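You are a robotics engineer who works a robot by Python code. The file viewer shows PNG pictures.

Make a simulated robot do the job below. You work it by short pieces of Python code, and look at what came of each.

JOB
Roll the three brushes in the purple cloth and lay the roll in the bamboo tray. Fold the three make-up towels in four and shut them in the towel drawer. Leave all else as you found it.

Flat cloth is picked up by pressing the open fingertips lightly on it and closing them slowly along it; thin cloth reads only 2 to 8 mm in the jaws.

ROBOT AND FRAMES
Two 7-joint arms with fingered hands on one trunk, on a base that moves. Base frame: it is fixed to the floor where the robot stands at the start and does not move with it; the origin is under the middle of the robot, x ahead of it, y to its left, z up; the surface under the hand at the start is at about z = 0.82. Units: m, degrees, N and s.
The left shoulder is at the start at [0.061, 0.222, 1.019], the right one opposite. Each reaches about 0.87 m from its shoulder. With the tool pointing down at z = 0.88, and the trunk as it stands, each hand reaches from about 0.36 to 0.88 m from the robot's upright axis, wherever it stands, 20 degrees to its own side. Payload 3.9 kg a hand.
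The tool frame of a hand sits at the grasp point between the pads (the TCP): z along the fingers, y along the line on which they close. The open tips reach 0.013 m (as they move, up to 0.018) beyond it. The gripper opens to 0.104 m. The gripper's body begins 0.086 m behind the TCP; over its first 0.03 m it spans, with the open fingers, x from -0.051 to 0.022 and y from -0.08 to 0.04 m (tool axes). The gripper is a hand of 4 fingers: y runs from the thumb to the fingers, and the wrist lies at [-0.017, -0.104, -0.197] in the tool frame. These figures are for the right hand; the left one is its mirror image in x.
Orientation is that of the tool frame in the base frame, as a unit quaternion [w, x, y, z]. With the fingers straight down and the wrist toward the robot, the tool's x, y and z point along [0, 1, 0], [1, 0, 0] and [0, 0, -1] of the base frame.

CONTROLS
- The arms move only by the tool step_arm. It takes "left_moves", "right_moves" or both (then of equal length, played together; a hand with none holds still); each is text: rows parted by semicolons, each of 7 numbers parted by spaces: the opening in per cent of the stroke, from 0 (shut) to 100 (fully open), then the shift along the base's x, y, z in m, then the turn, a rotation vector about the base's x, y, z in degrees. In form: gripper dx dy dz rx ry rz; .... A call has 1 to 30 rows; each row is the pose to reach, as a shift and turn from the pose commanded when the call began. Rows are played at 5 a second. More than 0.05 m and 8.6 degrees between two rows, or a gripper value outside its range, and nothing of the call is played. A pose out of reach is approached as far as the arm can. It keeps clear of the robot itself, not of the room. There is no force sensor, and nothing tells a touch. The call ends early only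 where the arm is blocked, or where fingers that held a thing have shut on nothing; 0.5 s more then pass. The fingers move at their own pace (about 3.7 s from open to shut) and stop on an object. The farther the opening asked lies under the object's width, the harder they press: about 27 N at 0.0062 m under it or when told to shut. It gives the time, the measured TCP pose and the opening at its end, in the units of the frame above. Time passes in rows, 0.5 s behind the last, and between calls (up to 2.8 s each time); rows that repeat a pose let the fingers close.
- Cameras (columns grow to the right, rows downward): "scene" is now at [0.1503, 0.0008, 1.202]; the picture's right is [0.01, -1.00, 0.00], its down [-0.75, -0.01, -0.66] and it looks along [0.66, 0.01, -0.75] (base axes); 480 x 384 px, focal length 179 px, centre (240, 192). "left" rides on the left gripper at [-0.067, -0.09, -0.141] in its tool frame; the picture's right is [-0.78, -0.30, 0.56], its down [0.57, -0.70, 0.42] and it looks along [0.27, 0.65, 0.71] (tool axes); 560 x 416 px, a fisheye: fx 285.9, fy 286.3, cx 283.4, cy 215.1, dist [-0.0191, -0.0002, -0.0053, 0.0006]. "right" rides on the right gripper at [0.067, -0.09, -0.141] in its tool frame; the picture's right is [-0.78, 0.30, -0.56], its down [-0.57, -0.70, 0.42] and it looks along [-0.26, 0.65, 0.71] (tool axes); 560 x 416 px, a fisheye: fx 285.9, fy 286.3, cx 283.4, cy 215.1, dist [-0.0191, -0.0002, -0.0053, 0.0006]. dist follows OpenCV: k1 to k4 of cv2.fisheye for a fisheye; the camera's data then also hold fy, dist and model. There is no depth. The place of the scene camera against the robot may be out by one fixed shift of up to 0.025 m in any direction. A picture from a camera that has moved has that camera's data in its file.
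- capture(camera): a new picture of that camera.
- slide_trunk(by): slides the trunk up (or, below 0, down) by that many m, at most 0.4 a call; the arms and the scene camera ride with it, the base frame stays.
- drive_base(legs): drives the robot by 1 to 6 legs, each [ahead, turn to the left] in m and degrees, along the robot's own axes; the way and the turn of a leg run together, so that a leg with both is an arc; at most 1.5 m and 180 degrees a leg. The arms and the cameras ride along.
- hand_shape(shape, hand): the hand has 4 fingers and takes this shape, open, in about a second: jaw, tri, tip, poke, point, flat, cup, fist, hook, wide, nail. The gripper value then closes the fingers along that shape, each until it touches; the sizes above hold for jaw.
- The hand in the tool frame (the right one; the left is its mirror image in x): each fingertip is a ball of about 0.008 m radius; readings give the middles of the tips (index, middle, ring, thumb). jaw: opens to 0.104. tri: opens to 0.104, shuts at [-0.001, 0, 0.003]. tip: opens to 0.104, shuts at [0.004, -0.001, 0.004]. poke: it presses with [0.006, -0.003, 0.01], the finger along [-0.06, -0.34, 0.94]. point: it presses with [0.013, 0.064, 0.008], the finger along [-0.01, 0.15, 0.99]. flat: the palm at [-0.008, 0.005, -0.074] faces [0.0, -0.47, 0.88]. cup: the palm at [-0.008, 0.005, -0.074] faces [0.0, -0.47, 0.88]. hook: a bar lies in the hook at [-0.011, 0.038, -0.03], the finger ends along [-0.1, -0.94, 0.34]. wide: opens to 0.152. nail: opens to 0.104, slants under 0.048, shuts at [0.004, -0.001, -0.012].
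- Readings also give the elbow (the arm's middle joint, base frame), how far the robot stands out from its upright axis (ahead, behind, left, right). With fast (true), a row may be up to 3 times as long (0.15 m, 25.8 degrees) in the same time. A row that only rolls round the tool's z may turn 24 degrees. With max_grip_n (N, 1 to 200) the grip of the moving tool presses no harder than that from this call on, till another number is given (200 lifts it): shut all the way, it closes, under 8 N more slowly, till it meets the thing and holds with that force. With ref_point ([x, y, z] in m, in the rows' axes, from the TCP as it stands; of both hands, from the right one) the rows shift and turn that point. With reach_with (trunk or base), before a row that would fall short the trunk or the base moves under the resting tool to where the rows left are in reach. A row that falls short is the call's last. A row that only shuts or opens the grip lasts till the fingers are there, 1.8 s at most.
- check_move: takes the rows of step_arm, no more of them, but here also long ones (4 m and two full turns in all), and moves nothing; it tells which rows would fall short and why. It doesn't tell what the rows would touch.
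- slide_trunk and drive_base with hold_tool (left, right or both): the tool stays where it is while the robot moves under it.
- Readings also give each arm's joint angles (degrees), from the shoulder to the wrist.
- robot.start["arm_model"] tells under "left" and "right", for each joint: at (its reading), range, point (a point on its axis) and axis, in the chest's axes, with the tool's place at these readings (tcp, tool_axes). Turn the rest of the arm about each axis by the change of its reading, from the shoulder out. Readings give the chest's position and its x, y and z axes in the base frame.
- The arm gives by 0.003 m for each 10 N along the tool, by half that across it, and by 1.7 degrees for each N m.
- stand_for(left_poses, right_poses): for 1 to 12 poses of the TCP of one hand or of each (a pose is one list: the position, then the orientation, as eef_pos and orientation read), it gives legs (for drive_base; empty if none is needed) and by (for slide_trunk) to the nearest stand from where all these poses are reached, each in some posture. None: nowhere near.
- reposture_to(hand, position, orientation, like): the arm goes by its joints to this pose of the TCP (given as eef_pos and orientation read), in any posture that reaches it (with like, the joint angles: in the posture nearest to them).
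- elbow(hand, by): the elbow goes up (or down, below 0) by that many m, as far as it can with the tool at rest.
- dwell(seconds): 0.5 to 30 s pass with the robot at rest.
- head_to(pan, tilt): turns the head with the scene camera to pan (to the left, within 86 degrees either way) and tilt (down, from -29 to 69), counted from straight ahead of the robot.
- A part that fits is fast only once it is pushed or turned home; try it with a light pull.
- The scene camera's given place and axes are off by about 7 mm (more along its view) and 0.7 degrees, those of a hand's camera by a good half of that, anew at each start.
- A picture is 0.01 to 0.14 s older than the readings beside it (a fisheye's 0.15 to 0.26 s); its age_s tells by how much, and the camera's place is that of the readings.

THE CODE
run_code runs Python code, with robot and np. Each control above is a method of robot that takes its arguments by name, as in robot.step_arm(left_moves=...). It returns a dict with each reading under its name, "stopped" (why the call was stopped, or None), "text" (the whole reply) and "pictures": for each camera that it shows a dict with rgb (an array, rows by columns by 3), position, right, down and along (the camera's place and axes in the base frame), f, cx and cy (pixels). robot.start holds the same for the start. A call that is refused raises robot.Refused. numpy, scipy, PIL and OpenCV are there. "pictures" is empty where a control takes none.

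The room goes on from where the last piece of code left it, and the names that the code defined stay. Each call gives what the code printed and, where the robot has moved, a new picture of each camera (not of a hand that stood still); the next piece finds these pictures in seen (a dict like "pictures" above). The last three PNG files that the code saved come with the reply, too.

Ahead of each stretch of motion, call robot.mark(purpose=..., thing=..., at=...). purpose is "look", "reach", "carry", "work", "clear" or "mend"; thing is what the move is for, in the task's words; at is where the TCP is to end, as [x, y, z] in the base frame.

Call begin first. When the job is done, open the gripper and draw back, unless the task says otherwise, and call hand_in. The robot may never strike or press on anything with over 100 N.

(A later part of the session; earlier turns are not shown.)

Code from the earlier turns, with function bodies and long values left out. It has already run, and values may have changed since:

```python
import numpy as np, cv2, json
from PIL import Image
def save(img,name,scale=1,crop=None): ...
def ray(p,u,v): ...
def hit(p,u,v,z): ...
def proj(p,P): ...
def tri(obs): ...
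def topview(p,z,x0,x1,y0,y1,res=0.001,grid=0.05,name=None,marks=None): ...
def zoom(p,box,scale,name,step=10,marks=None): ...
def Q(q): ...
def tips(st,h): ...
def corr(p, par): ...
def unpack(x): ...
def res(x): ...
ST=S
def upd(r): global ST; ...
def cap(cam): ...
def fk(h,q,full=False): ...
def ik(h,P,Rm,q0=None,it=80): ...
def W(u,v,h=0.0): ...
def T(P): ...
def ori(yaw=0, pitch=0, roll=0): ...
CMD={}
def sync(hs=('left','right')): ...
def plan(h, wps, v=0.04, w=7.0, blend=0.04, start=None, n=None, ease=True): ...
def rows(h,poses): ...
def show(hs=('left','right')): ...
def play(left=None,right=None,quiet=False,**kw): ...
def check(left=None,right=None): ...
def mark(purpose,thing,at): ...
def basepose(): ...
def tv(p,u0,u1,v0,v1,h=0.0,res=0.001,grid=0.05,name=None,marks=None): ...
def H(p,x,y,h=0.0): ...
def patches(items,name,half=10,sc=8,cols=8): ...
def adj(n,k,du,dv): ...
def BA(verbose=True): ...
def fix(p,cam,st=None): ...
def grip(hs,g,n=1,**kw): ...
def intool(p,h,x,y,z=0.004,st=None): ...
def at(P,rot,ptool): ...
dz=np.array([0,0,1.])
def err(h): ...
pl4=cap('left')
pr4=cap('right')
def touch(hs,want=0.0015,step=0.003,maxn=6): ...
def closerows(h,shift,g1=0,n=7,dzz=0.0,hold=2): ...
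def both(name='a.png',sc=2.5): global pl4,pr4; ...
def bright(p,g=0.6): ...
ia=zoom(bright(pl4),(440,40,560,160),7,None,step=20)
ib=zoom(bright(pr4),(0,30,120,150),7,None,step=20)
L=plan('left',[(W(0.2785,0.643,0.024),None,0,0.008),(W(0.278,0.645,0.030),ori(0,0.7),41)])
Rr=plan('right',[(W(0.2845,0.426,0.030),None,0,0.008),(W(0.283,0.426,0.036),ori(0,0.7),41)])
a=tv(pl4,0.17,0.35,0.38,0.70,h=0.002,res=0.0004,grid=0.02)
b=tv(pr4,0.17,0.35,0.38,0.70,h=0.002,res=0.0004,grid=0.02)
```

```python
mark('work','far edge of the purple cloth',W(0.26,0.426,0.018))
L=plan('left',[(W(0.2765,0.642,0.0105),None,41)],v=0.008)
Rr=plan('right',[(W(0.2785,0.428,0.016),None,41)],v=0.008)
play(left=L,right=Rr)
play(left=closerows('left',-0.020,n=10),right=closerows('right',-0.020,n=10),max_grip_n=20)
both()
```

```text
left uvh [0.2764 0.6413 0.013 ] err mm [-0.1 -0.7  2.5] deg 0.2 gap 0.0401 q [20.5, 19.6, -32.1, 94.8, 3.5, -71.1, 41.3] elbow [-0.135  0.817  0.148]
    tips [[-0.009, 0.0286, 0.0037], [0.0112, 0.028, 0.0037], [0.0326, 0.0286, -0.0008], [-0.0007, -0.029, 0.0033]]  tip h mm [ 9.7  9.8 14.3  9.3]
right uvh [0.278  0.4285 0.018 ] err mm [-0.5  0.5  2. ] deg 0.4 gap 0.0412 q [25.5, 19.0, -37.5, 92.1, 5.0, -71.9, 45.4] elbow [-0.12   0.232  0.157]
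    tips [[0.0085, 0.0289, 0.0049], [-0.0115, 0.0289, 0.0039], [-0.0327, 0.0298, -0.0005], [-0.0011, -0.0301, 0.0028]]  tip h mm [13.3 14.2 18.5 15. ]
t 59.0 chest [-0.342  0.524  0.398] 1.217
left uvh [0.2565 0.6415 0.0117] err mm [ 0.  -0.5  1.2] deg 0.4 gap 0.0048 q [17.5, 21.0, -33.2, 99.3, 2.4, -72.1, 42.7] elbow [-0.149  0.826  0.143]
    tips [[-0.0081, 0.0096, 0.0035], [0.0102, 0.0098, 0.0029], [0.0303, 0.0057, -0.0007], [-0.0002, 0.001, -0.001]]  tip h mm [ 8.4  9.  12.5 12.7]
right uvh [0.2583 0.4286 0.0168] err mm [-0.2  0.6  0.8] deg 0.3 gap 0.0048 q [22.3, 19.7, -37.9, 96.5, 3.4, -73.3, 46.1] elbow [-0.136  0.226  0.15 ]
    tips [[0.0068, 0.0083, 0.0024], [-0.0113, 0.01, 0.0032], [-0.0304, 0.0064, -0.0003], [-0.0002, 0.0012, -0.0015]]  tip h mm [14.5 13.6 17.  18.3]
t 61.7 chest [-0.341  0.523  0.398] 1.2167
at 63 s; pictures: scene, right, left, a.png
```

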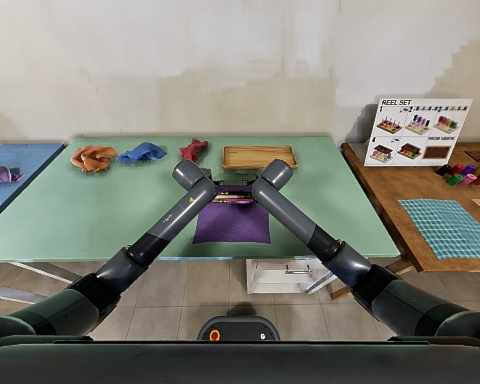

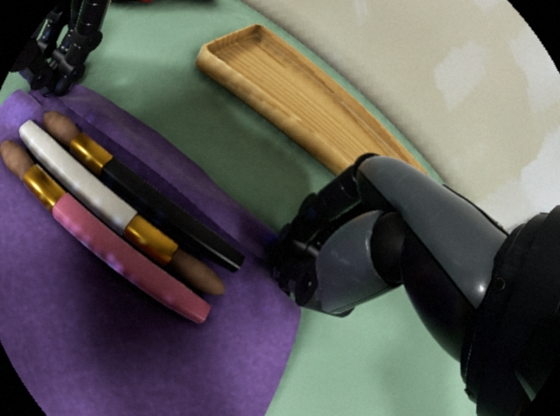

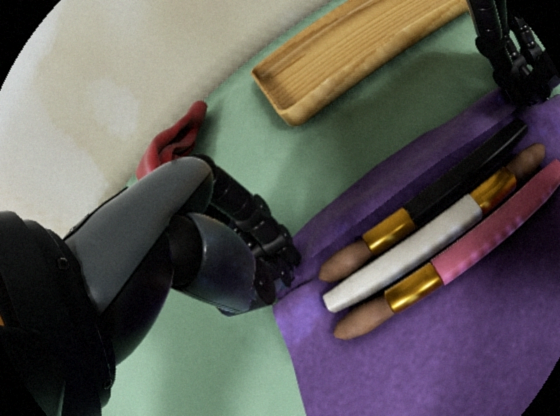

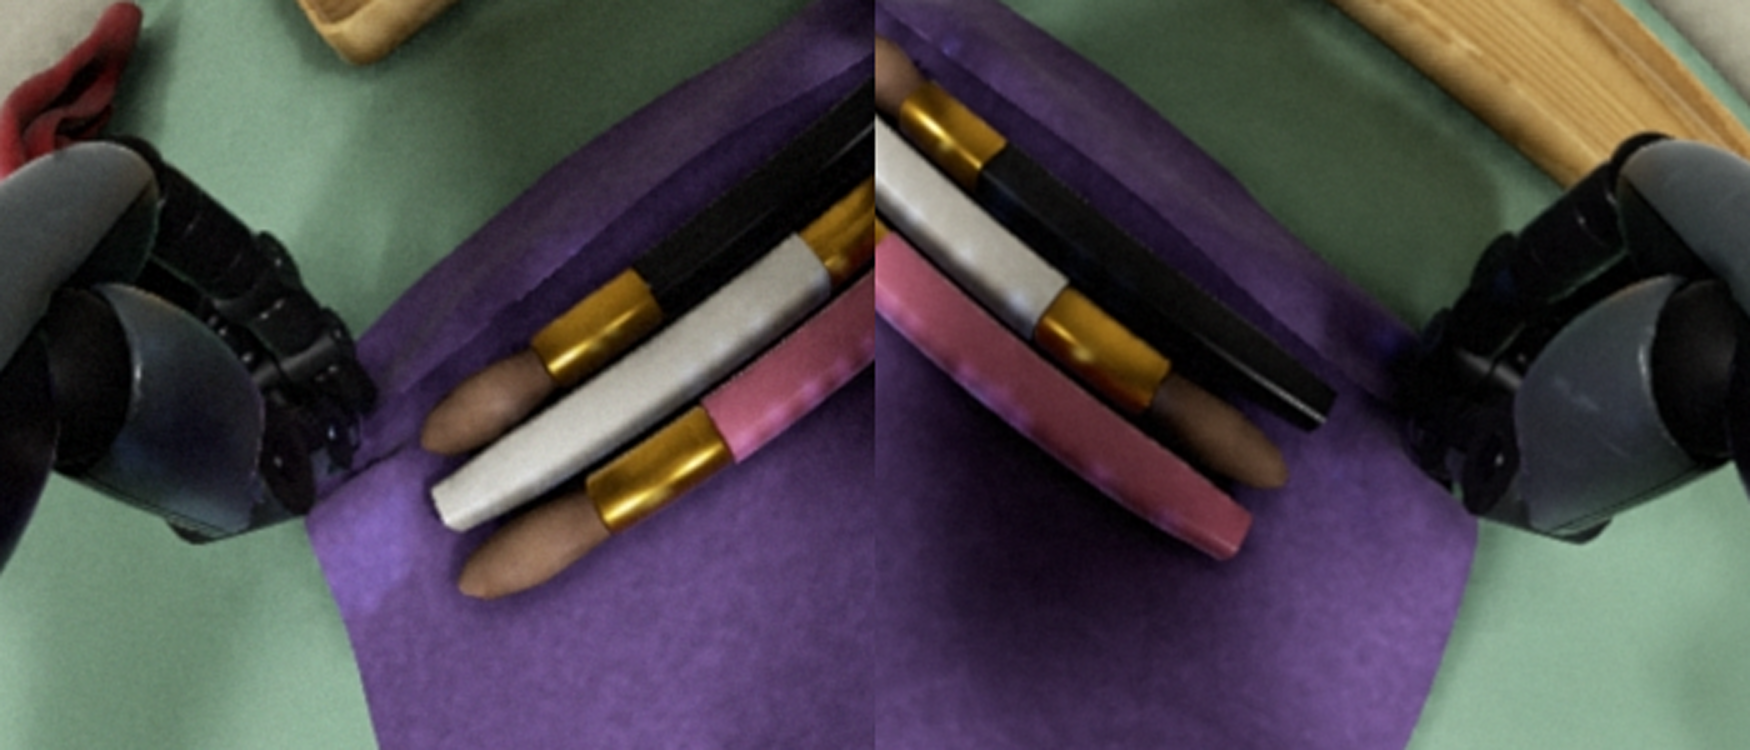

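```python
mark('work','far edge of the purple cloth',W(0.256,0.428,0.04))
L=plan('left',[(W(0.2545,0.642,0.033),None,0)],v=0.008)
Rr=plan('right',[(W(0.2565,0.428,0.0385),None,0)],v=0.008)
play(left=L,right=Rr)
both()
save(np.hstack([bright(pl4)['rgb'],bright(pr4)['rgb']]),'b.png',1.6)
```

```text
left uvh [0.2545 0.6411 0.0335] err mm [-0.  -0.9  0.5] deg 0.2 gap 0.0017 q [18.1, 21.3, -32.3, 102.3, 3.4, -75.7, 42.0] elbow [-0.146  0.826  0.144]
    tips [[-0.0067, 0.0088, 0.0044], [0.0112, 0.0086, 0.0043], [0.0293, 0.0029, 0.0001], [0.0002, 0.0023, -0.0011]]  tip h mm [29.2 29.3 33.4 34.6]
right uvh [0.2564 0.4283 0.0386] err mm [-0.1  0.3  0.1] deg 0.3 gap 0.0017 q [23.2, 20.9, -37.7, 99.8, 4.5, -76.3, 46.2] elbow [-0.132  0.221  0.153]
    tips [[0.0068, 0.0083, 0.0024], [-0.0112, 0.0086, 0.0029], [-0.0308, 0.004, -0.0002], [-0.0001, 0.0023, -0.0012]]  tip h mm [36.3 35.8 38.7 39.8]
t 65.3 chest [-0.341  0.523  0.397] 1.2162
at 67 s; pictures: scene, right, left, a.png, b.png
```

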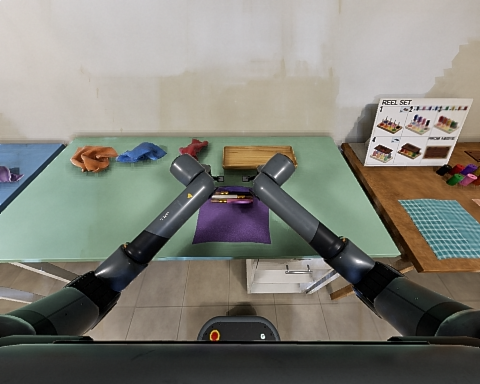

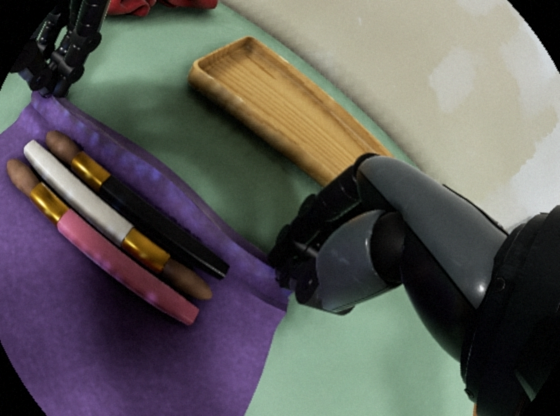

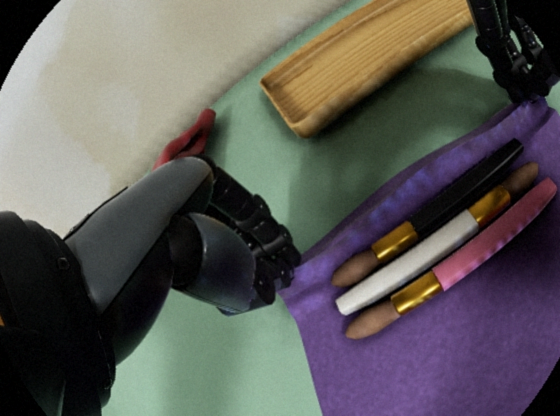

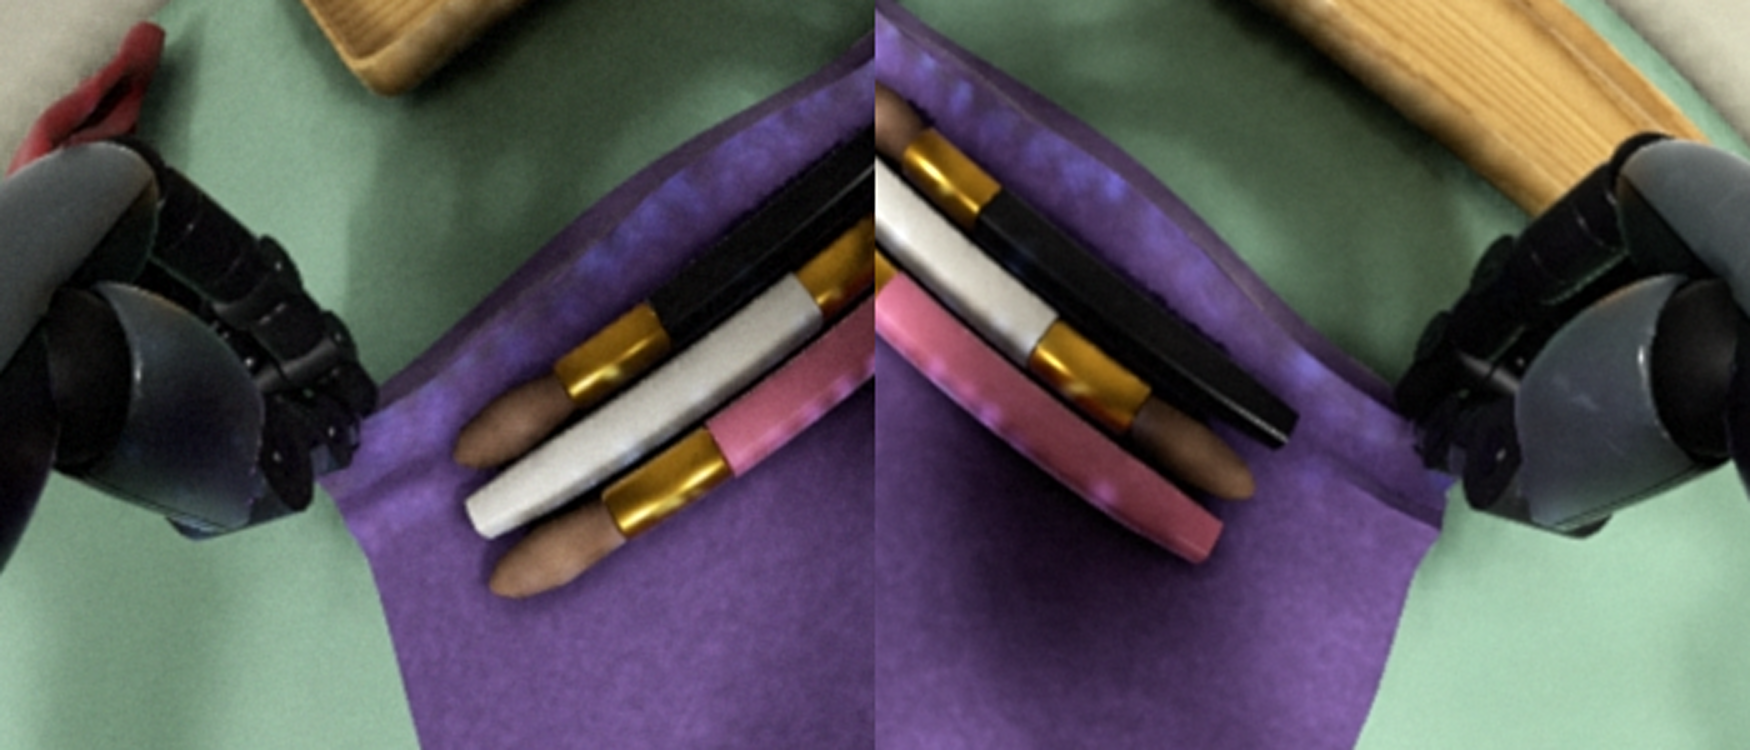

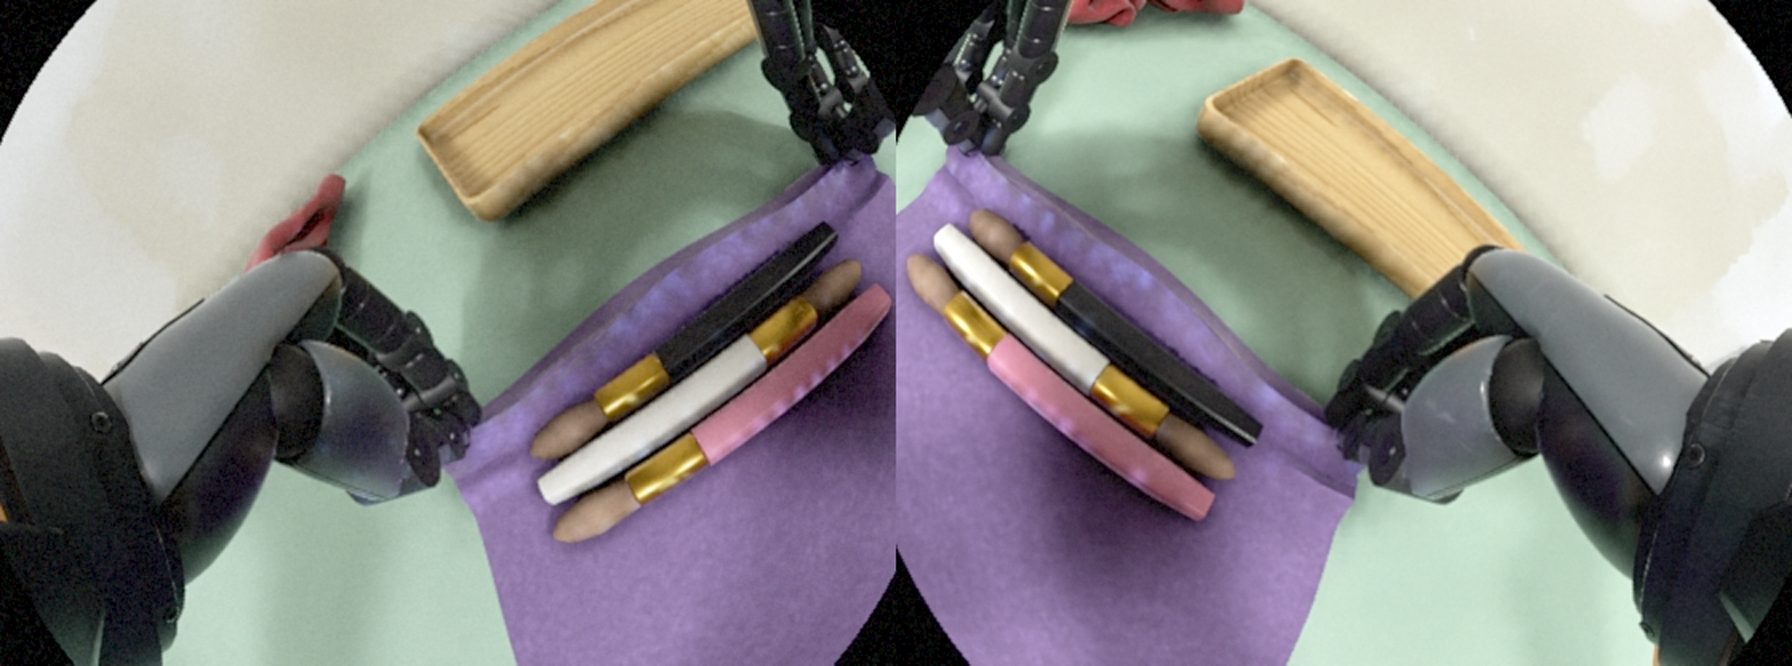

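```python
ia=zoom(bright(pl4,0.5),(470,50,560,150),8,None,step=20,marks=proj(pl4,tips(ST,'right'))); ib=zoom(bright(pr4,0.5),(0,50,90,150),8,None,step=20,marks=proj(pr4,tips(ST,'left')))
Image.fromarray(np.hstack([ia,ib])).save('b.png')
ia=zoom(bright(pl4,0.5),(240,230,360,350),6,None,step=20,marks=proj(pl4,tips(ST,'left'))); ib=zoom(bright(pr4,0.5),(200,230,320,350),6,None,step=20,marks=proj(pr4,tips(ST,'right')))
Image.fromarray(np.hstack([ia,ib])).save('a.png')
a=tv(pl4,0.17,0.35,0.38,0.70,h=0.01,res=0.0004,grid=0.02); b=tv(pr4,0.17,0.35,0.38,0.70,h=0.01,res=0.0004,grid=0.02)
Image.fromarray(np.hstack([a,b])).save('t0.png')
```

```text
at 67 s; pictures: b.png, a.png, t0.png
```

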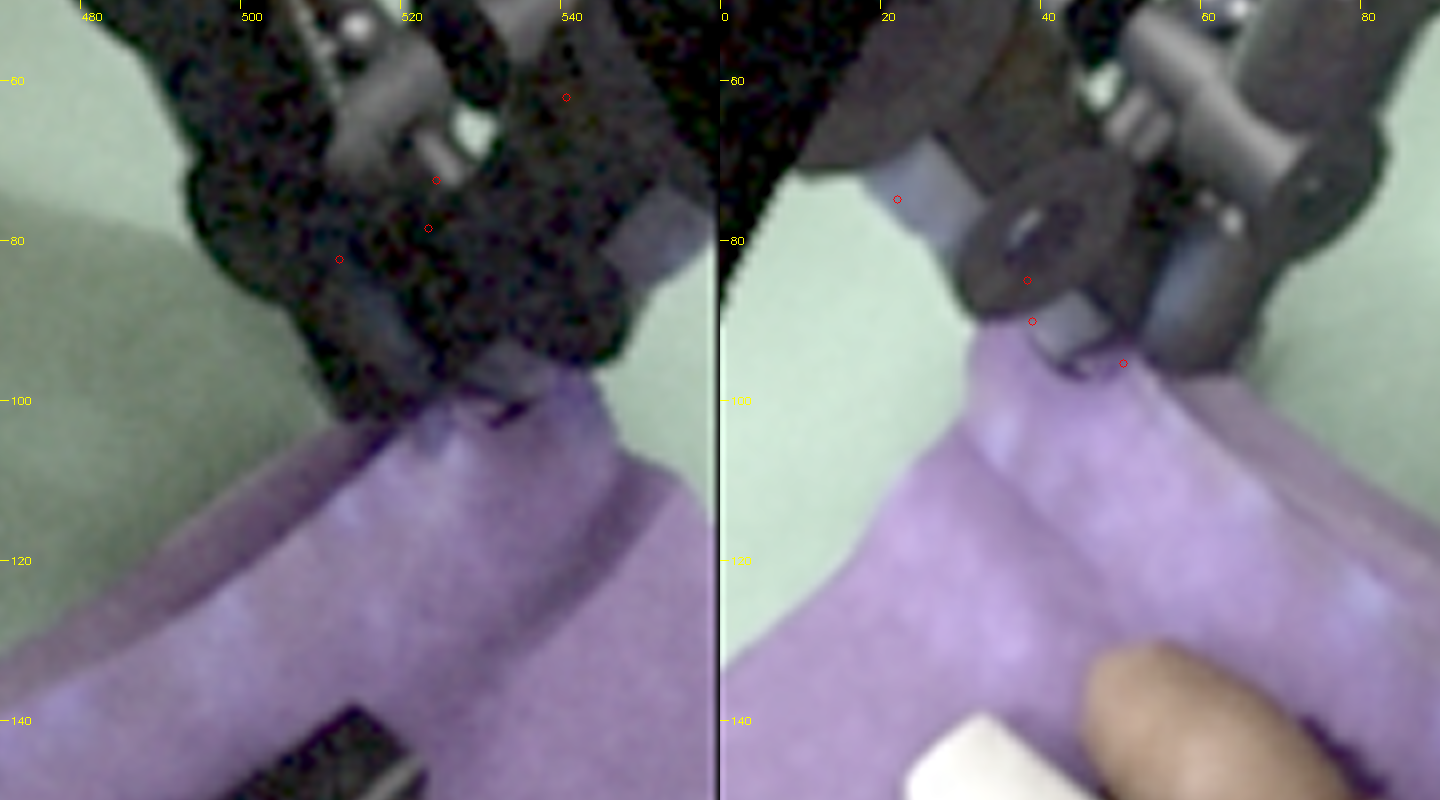

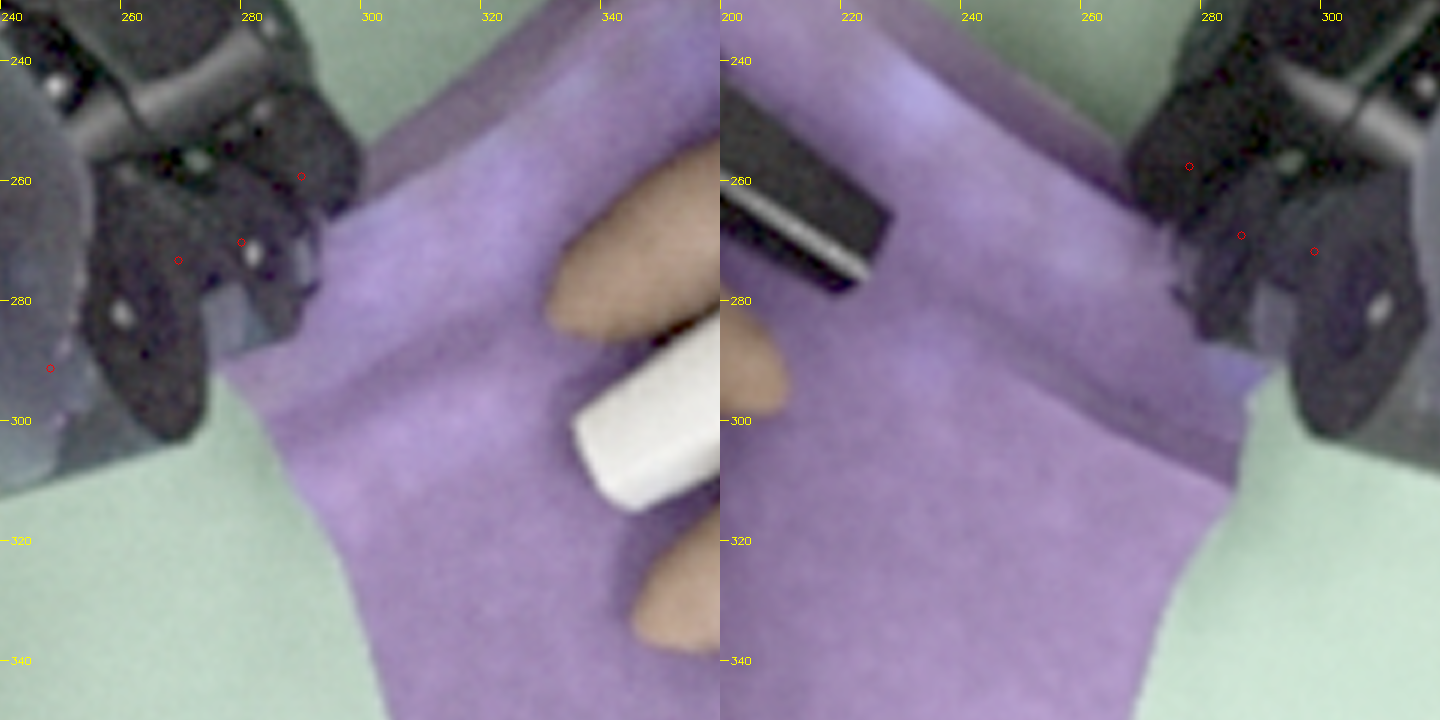

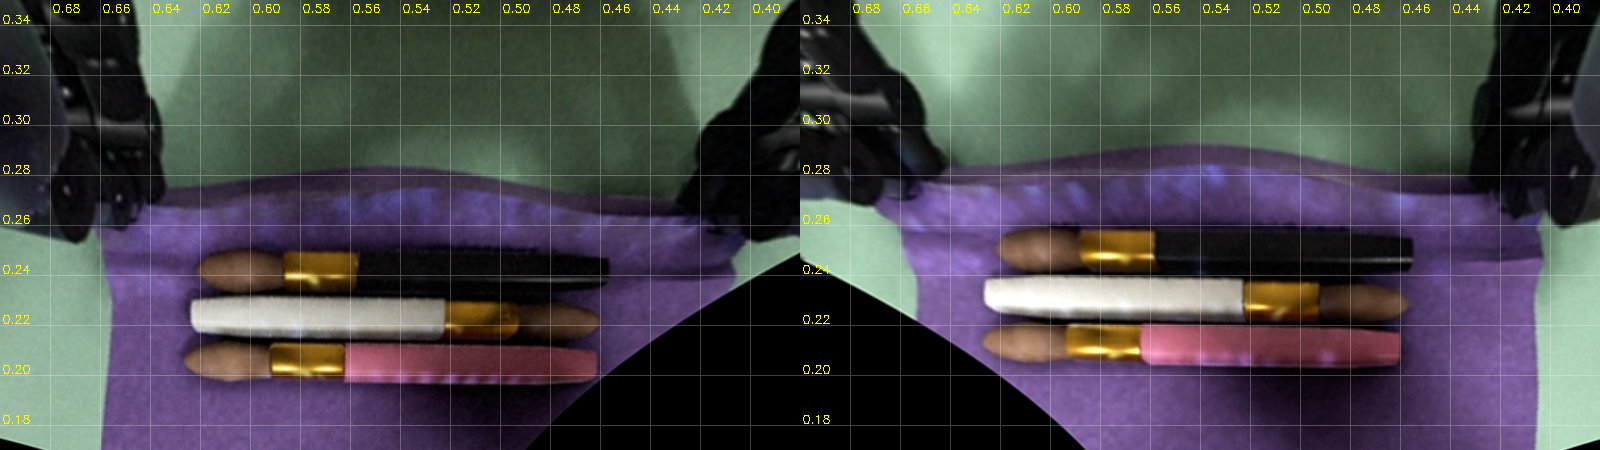

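```python
PIN=np.array([0,0.006,0.010])
OFF={'left':np.array([0,0,0.0]),'right':np.array([0.004,0,0.0055])}
def pin(h,u,v,hh,rot,g=None,*sp):
    return (at(W(*(np.array([u,v,hh])+OFF[h])),rot,PIN),rot,g,*sp)
for h in ('left','right'): print(T(CMD[h][0]+CMD[h][1].apply(PIN))-OFF[h])
mark('work','far edge of the purple cloth',W(0.22,0.428,0.07))
D={h:plan(h,[pin(h,0.252,v,0.045,ori(0,8),0),pin(h,0.232,v,0.057,ori(0,18),0)],v=0.009) for h,v in (('left',0.643),('right',0.427))}
check(**D); play(**D)
def both2(g=0.7):
    global pl4,pr4
    pl4=cap('left'); pr4=cap('right')
    save(np.hstack([bright(pl4,g)['rgb'][20:400,180:560],bright(pr4,g)['rgb'][20:400,0:380]]),'a.png',2.2)
both2()
```

```text
[0.2606 0.642  0.0231]
[0.2586 0.428  0.0231]
check: every row is in reach
left fingertips at the last pose, as now bent (base frame): [[0.718, 0.413, 0.883], [0.721, 0.431, 0.883], [0.718, 0.451, 0.885], [0.711, 0.421, 0.886]]
right fingertips at the last pose, as now bent (base frame): [[0.687, 0.214, 0.889], [0.685, 0.196, 0.888], [0.676, 0.179, 0.891], [0.678, 0.209, 0.891]]
left uvh [0.223  0.6425 0.0648] err mm [-0.2 -0.5  0.1] deg 0.2 gap 0.0017 q [5.1, 24.4, -35.3, 114.8, -16.3, -63.9, 49.1] elbow [-0.213  0.847  0.13 ]
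    tips [[-0.0067, 0.0088, 0.0044], [0.0112, 0.0086, 0.0043], [0.0293, 0.0029, 0.0001], [0.0002, 0.0023, -0.0011]]  tip h mm [63.3 63.4 65.6 66.6]
right uvh [0.2268 0.4272 0.0699] err mm [-0.4  0.2 -0.3] deg 0.1 gap 0.0017 q [11.7, 24.8, -41.4, 112.2, -16.0, -66.9, 54.1] elbow [-0.192  0.198  0.137]
    tips [[0.0068, 0.0083, 0.0024], [-0.0102, 0.008, 0.0033], [-0.0308, 0.004, -0.0002], [-0.0001, 0.0023, -0.0012]]  tip h mm [70.2 69.2 71.3 71.7]
t 69.9 chest [-0.341  0.523  0.397] 1.2162
at 70 s; pictures: scene, right, left, a.png
```

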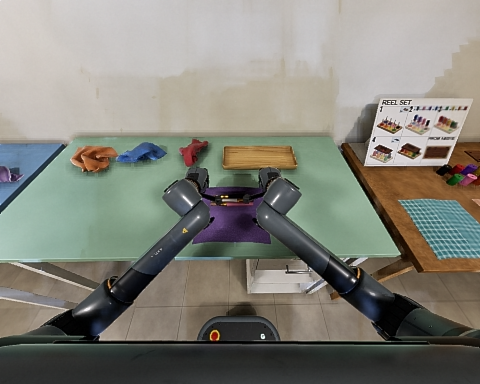

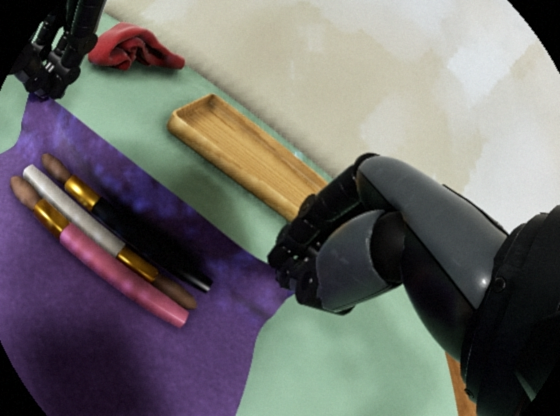

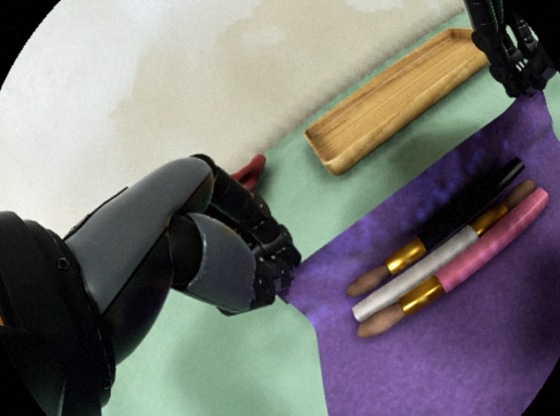

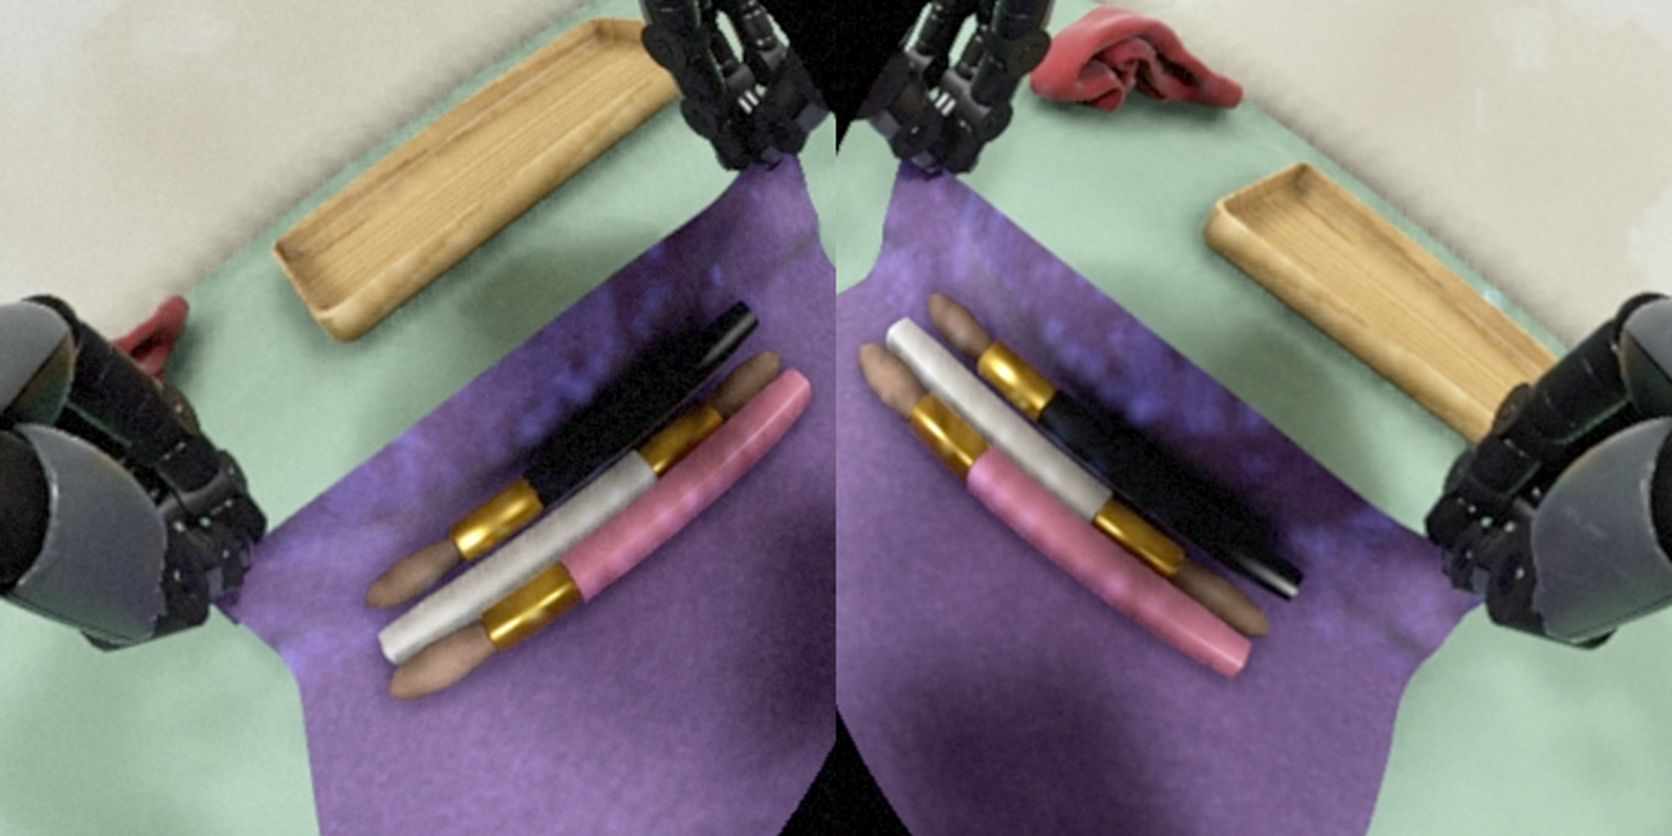

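```python
def LR(a,b,sc=2.2):  # pixels in the paired picture
    X,e=tri([(pl4,180+a[0]/sc,20+a[1]/sc),(pr4,(b[0]-836)/sc,20+b[1]/sc)]); return T(X),e
for n,a,b in [('black L',(370,600),(934,297)),('black R',(752,310),(1299,587)),('white L',(388,650),(893,327)),('white R',(776,356),(1265,632)),('pink L',(392,692),(866,346)),('pink R',(802,380),(1242,664))]:
    print(n,*LR(a,b))
print(H(pr4,(1242-836)/2.2,20+664/2.2,0.01),H(pl4,180+392/2.2,20+692/2.2,0.01))
p3=cap('scene'); tv(p3,-0.05,0.45,0.3,0.8,res=0.0007,name='t0.png');
```

```text
black L [0.2301 0.6233 0.0124] [array([-2.6, -4.5]), array([-3.,  4.])]
black R [0.2231 0.4559 0.0191] [array([-2.6, -3.7]), array([-2.5,  3.9])]
white L [0.2093 0.6239 0.0103] [array([-2.5, -4.6]), array([-3.,  4.])]
white R [0.2113 0.4569 0.0049] [array([-2.1, -2.8]), array([-1.8,  3.2])]
pink L [0.1994 0.6296 0.003 ] [array([-2.6, -5.4]), array([-3.5,  4.4])]
pink R [0.1947 0.4602 0.0075] [array([-2. , -2.6]), array([-1.6,  3. ])]
[0.196  0.4605 0.01  ] [0.19   0.6267 0.01  ]
at 70 s; pictures: t0.png
```

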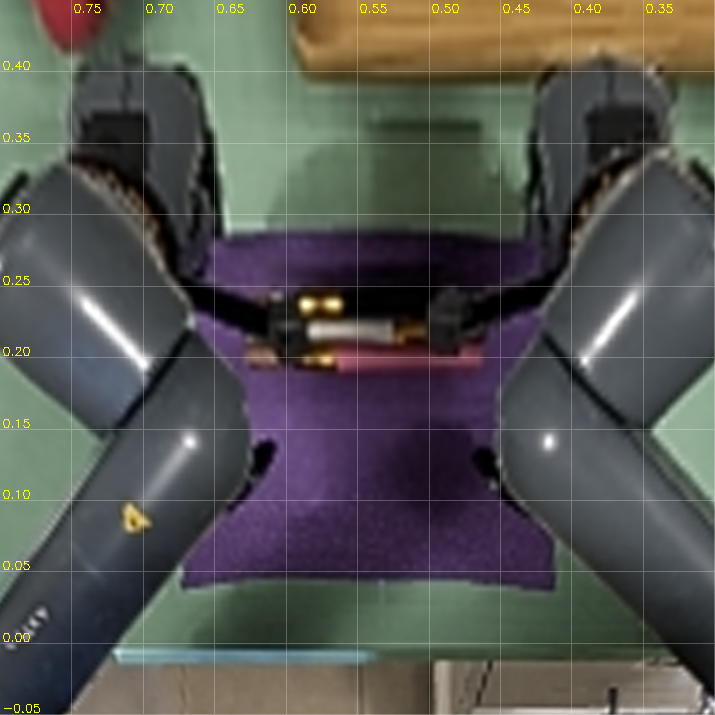

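```python
mark('work','purple cloth over the brushes',W(0.17,0.428,0.03))
D={h:plan(h,[pin(h,0.205,v,0.054,ori(0,24),0),pin(h,0.184,v,0.040,ori(0,30),0),pin(h,0.172,v,0.020,ori(0,35),0)],v=0.009) for h,v in (('left',0.644),('right',0.426))}
check(**D); play(**D)
both2()
p3=cap('scene'); tv(p3,-0.05,0.45,0.3,0.8,res=0.0007,name='t0.png');
```

```text
check: every row is in reach
left fingertips at the last pose, as now bent (base frame): [[0.657, 0.424, 0.846], [0.66, 0.442, 0.846], [0.656, 0.462, 0.846], [0.65, 0.433, 0.846]]
right fingertips at the last pose, as now bent (base frame): [[0.625, 0.224, 0.852], [0.623, 0.206, 0.851], [0.614, 0.188, 0.852], [0.617, 0.218, 0.852]]
left uvh [0.1619 0.6438 0.0244] err mm [ 0.6 -0.2 -0.4] deg 0.2 gap 0.0017 q [-15.7, 23.5, -36.3, 111.1, -58.3, -38.2, 75.6] elbow [-0.327  0.845  0.13 ]
    tips [[-0.0067, 0.0088, 0.0044], [0.0112, 0.0086, 0.0043], [0.0293, 0.0029, 0.0001], [0.0002, 0.0023, -0.0011]]  tip h mm [25.8 25.8 26.  26.6]
right uvh [0.165  0.4262 0.0304] err mm [-0.4  0.2  0.1] deg 0.3 gap 0.0017 q [-6.6, 28.1, -45.5, 109.9, -55.7, -47.0, 80.2] elbow [-0.291  0.182  0.132]
    tips [[0.0068, 0.0083, 0.0024], [-0.0112, 0.0083, 0.003], [-0.0308, 0.004, -0.0002], [-0.0001, 0.0023, -0.0012]]  tip h mm [33.2 32.7 32.8 32.7]
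t 72.9 chest [-0.341  0.523  0.398] 1.2166
at 76 s; pictures: scene, right, left, a.png, t0.png
```

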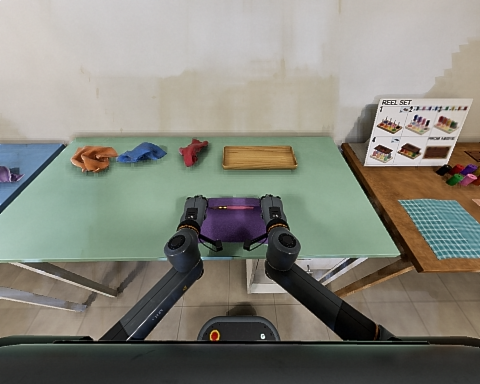

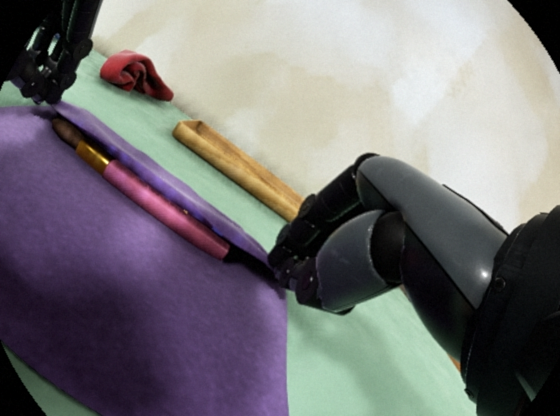

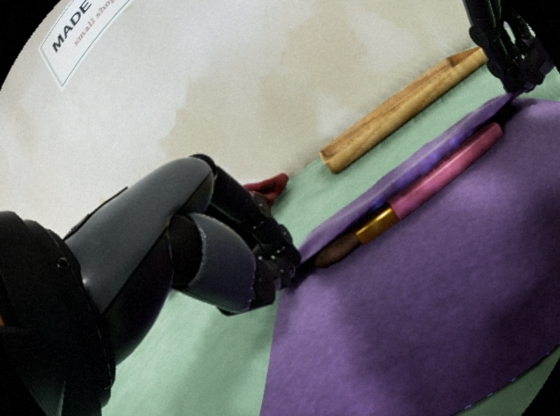

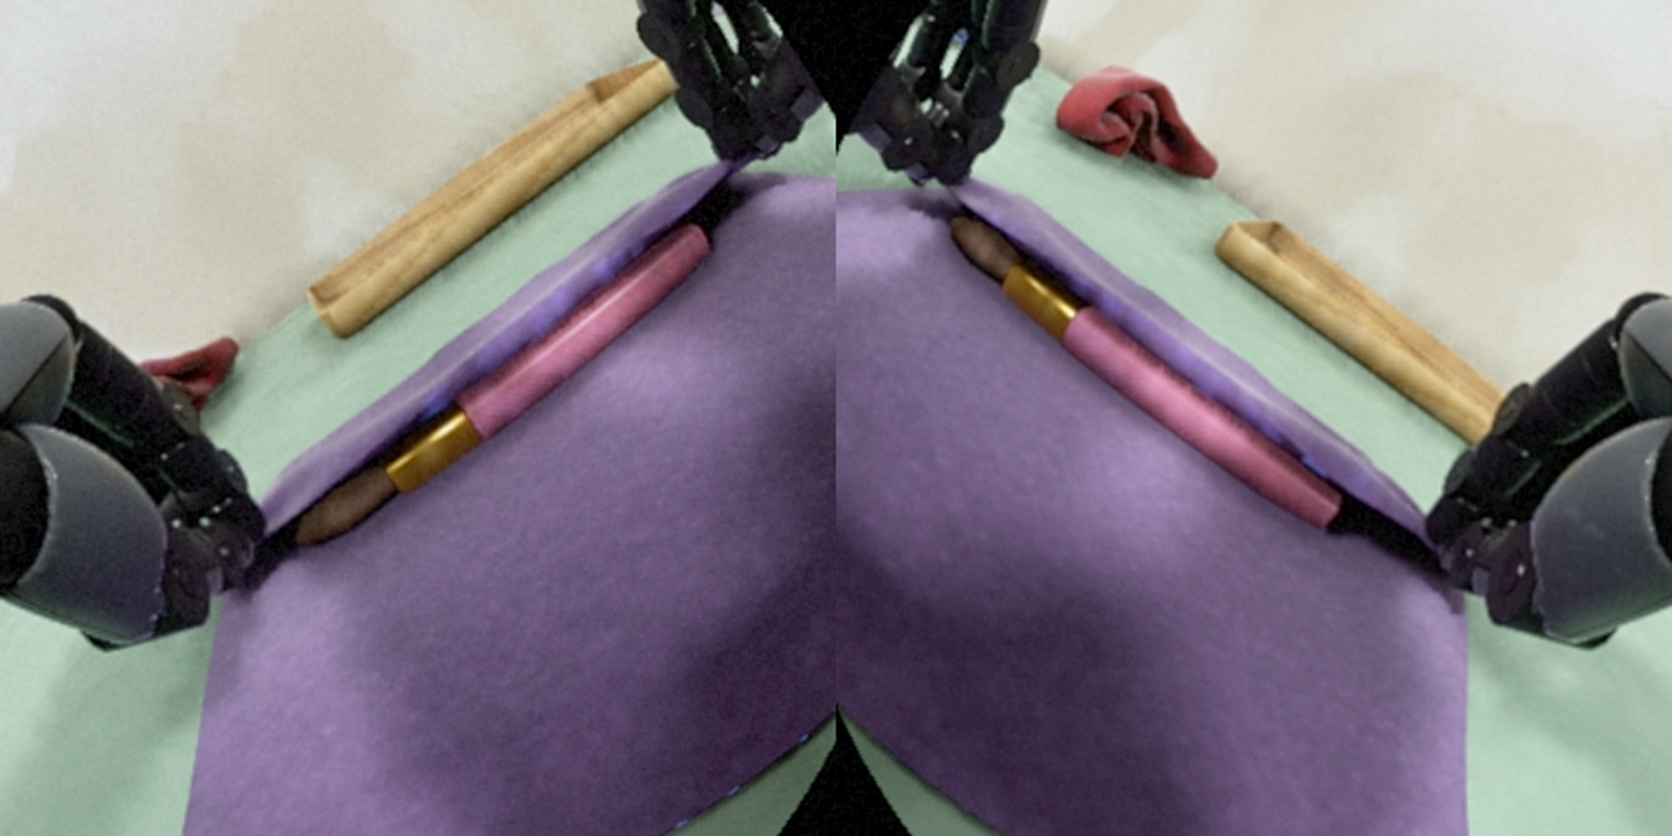

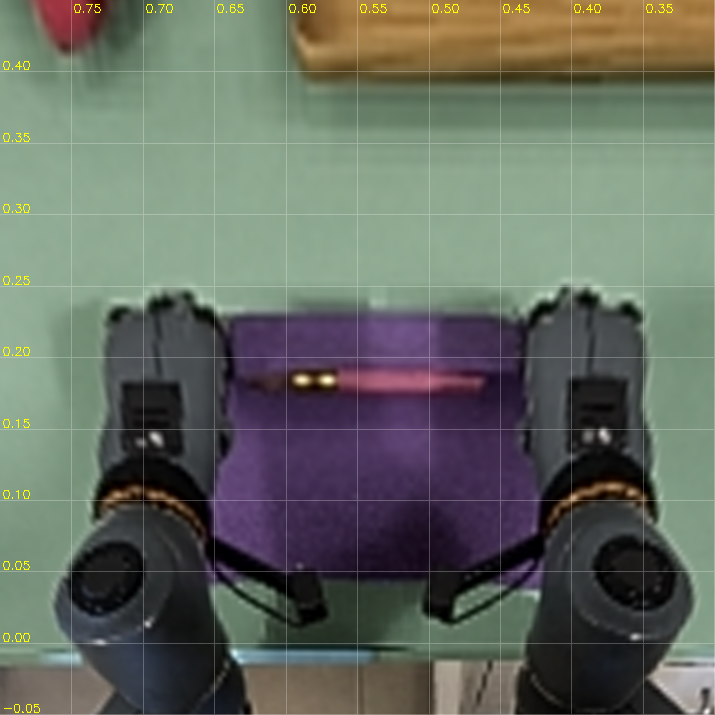

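```python
mark('clear','purple cloth',W(0.15,0.66,0.06))
p,r_,g=CMD['left']
L=[(p,r_,12),(p,r_,20),(p,r_,24)]
L+=plan('left',[(W(0.152,0.665,0.04),ori(0,30),28),(W(0.14,0.68,0.065),ori(0,15),35)],v=0.012,start=L[-1])
play(left=L)
both2()
p3=cap('scene'); tv(p3,-0.05,0.45,0.3,0.8,res=0.0007,name='t0.png');
```

```text
left uvh [0.1399 0.6793 0.0646] err mm [-0.1 -0.7 -0.4] deg 0.3 gap 0.0355 q [-8.8, 33.2, -34.5, 130.3, -16.1, -65.5, 49.6] elbow [-0.287  0.89   0.146]
    tips [[-0.009, 0.0261, 0.004], [0.0107, 0.0257, 0.0044], [0.0312, 0.0255, 0.0007], [0.0003, -0.0259, 0.0023]]  tip h mm [67.5 67.1 70.7 55.6]
t 79.5 chest [-0.341  0.523  0.398] 1.2166
at 82 s; pictures: scene, left, a.png, t0.png
```

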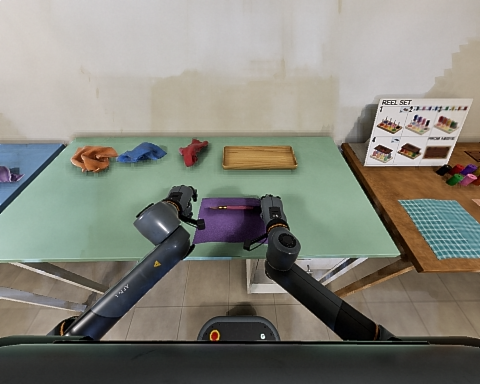

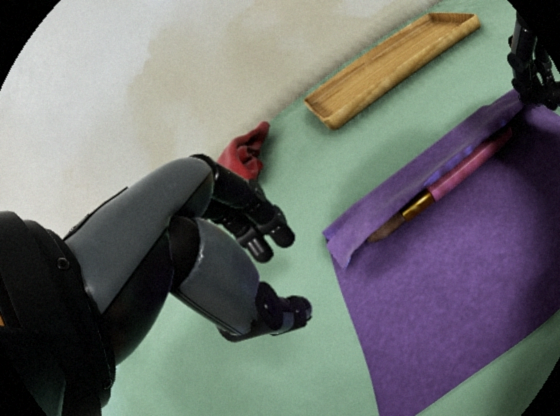

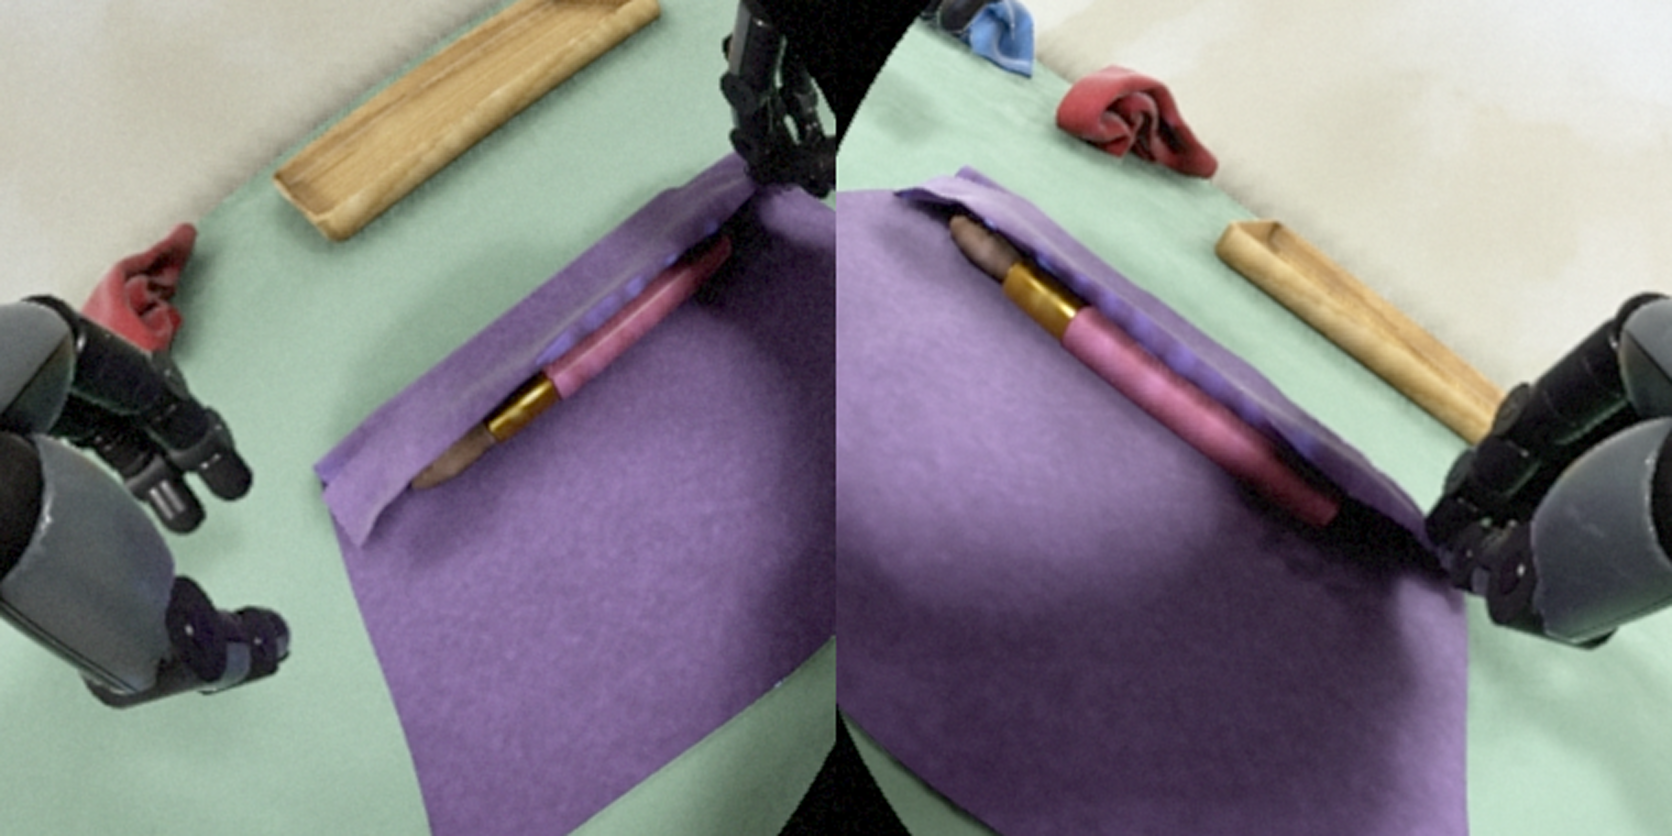

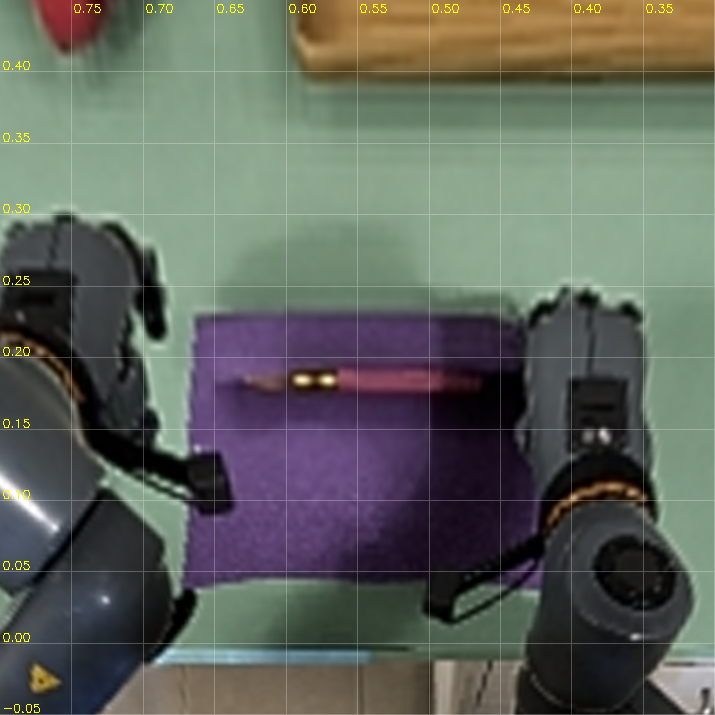

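```python
ia=zoom(bright(pl4,0.7),(310,190,420,290),8,None,step=20); ib=zoom(bright(pr4,0.7),(15,80,115,180),8,None,step=20)
Image.fromarray(np.hstack([ia,ib])).save('b.png')
for n,a,b in [('crest',(362,546),(897,193)),('corner',(325,487),(957,176)),('fold',(315,469),(963,168)),('pink',(413,486),(955,219))]: print(n,*LR(a,b))
```

```text
crest [0.1742 0.6555 0.0041] [array([-0.3, -5.4]), array([-5. ,  1.6])]
corner [0.2101 0.6587 0.0083] [array([-0.2, -5.7]), array([-5.4,  1.5])]
fold [0.216  0.6597 0.0119] [array([-0.2, -3.1]), array([-2.9,  0.9])]
pink [0.1808 0.6267 0.0086] [array([-0.2, -5.4]), array([-5.3,  1.7])]
at 82 s; pictures: b.png
```

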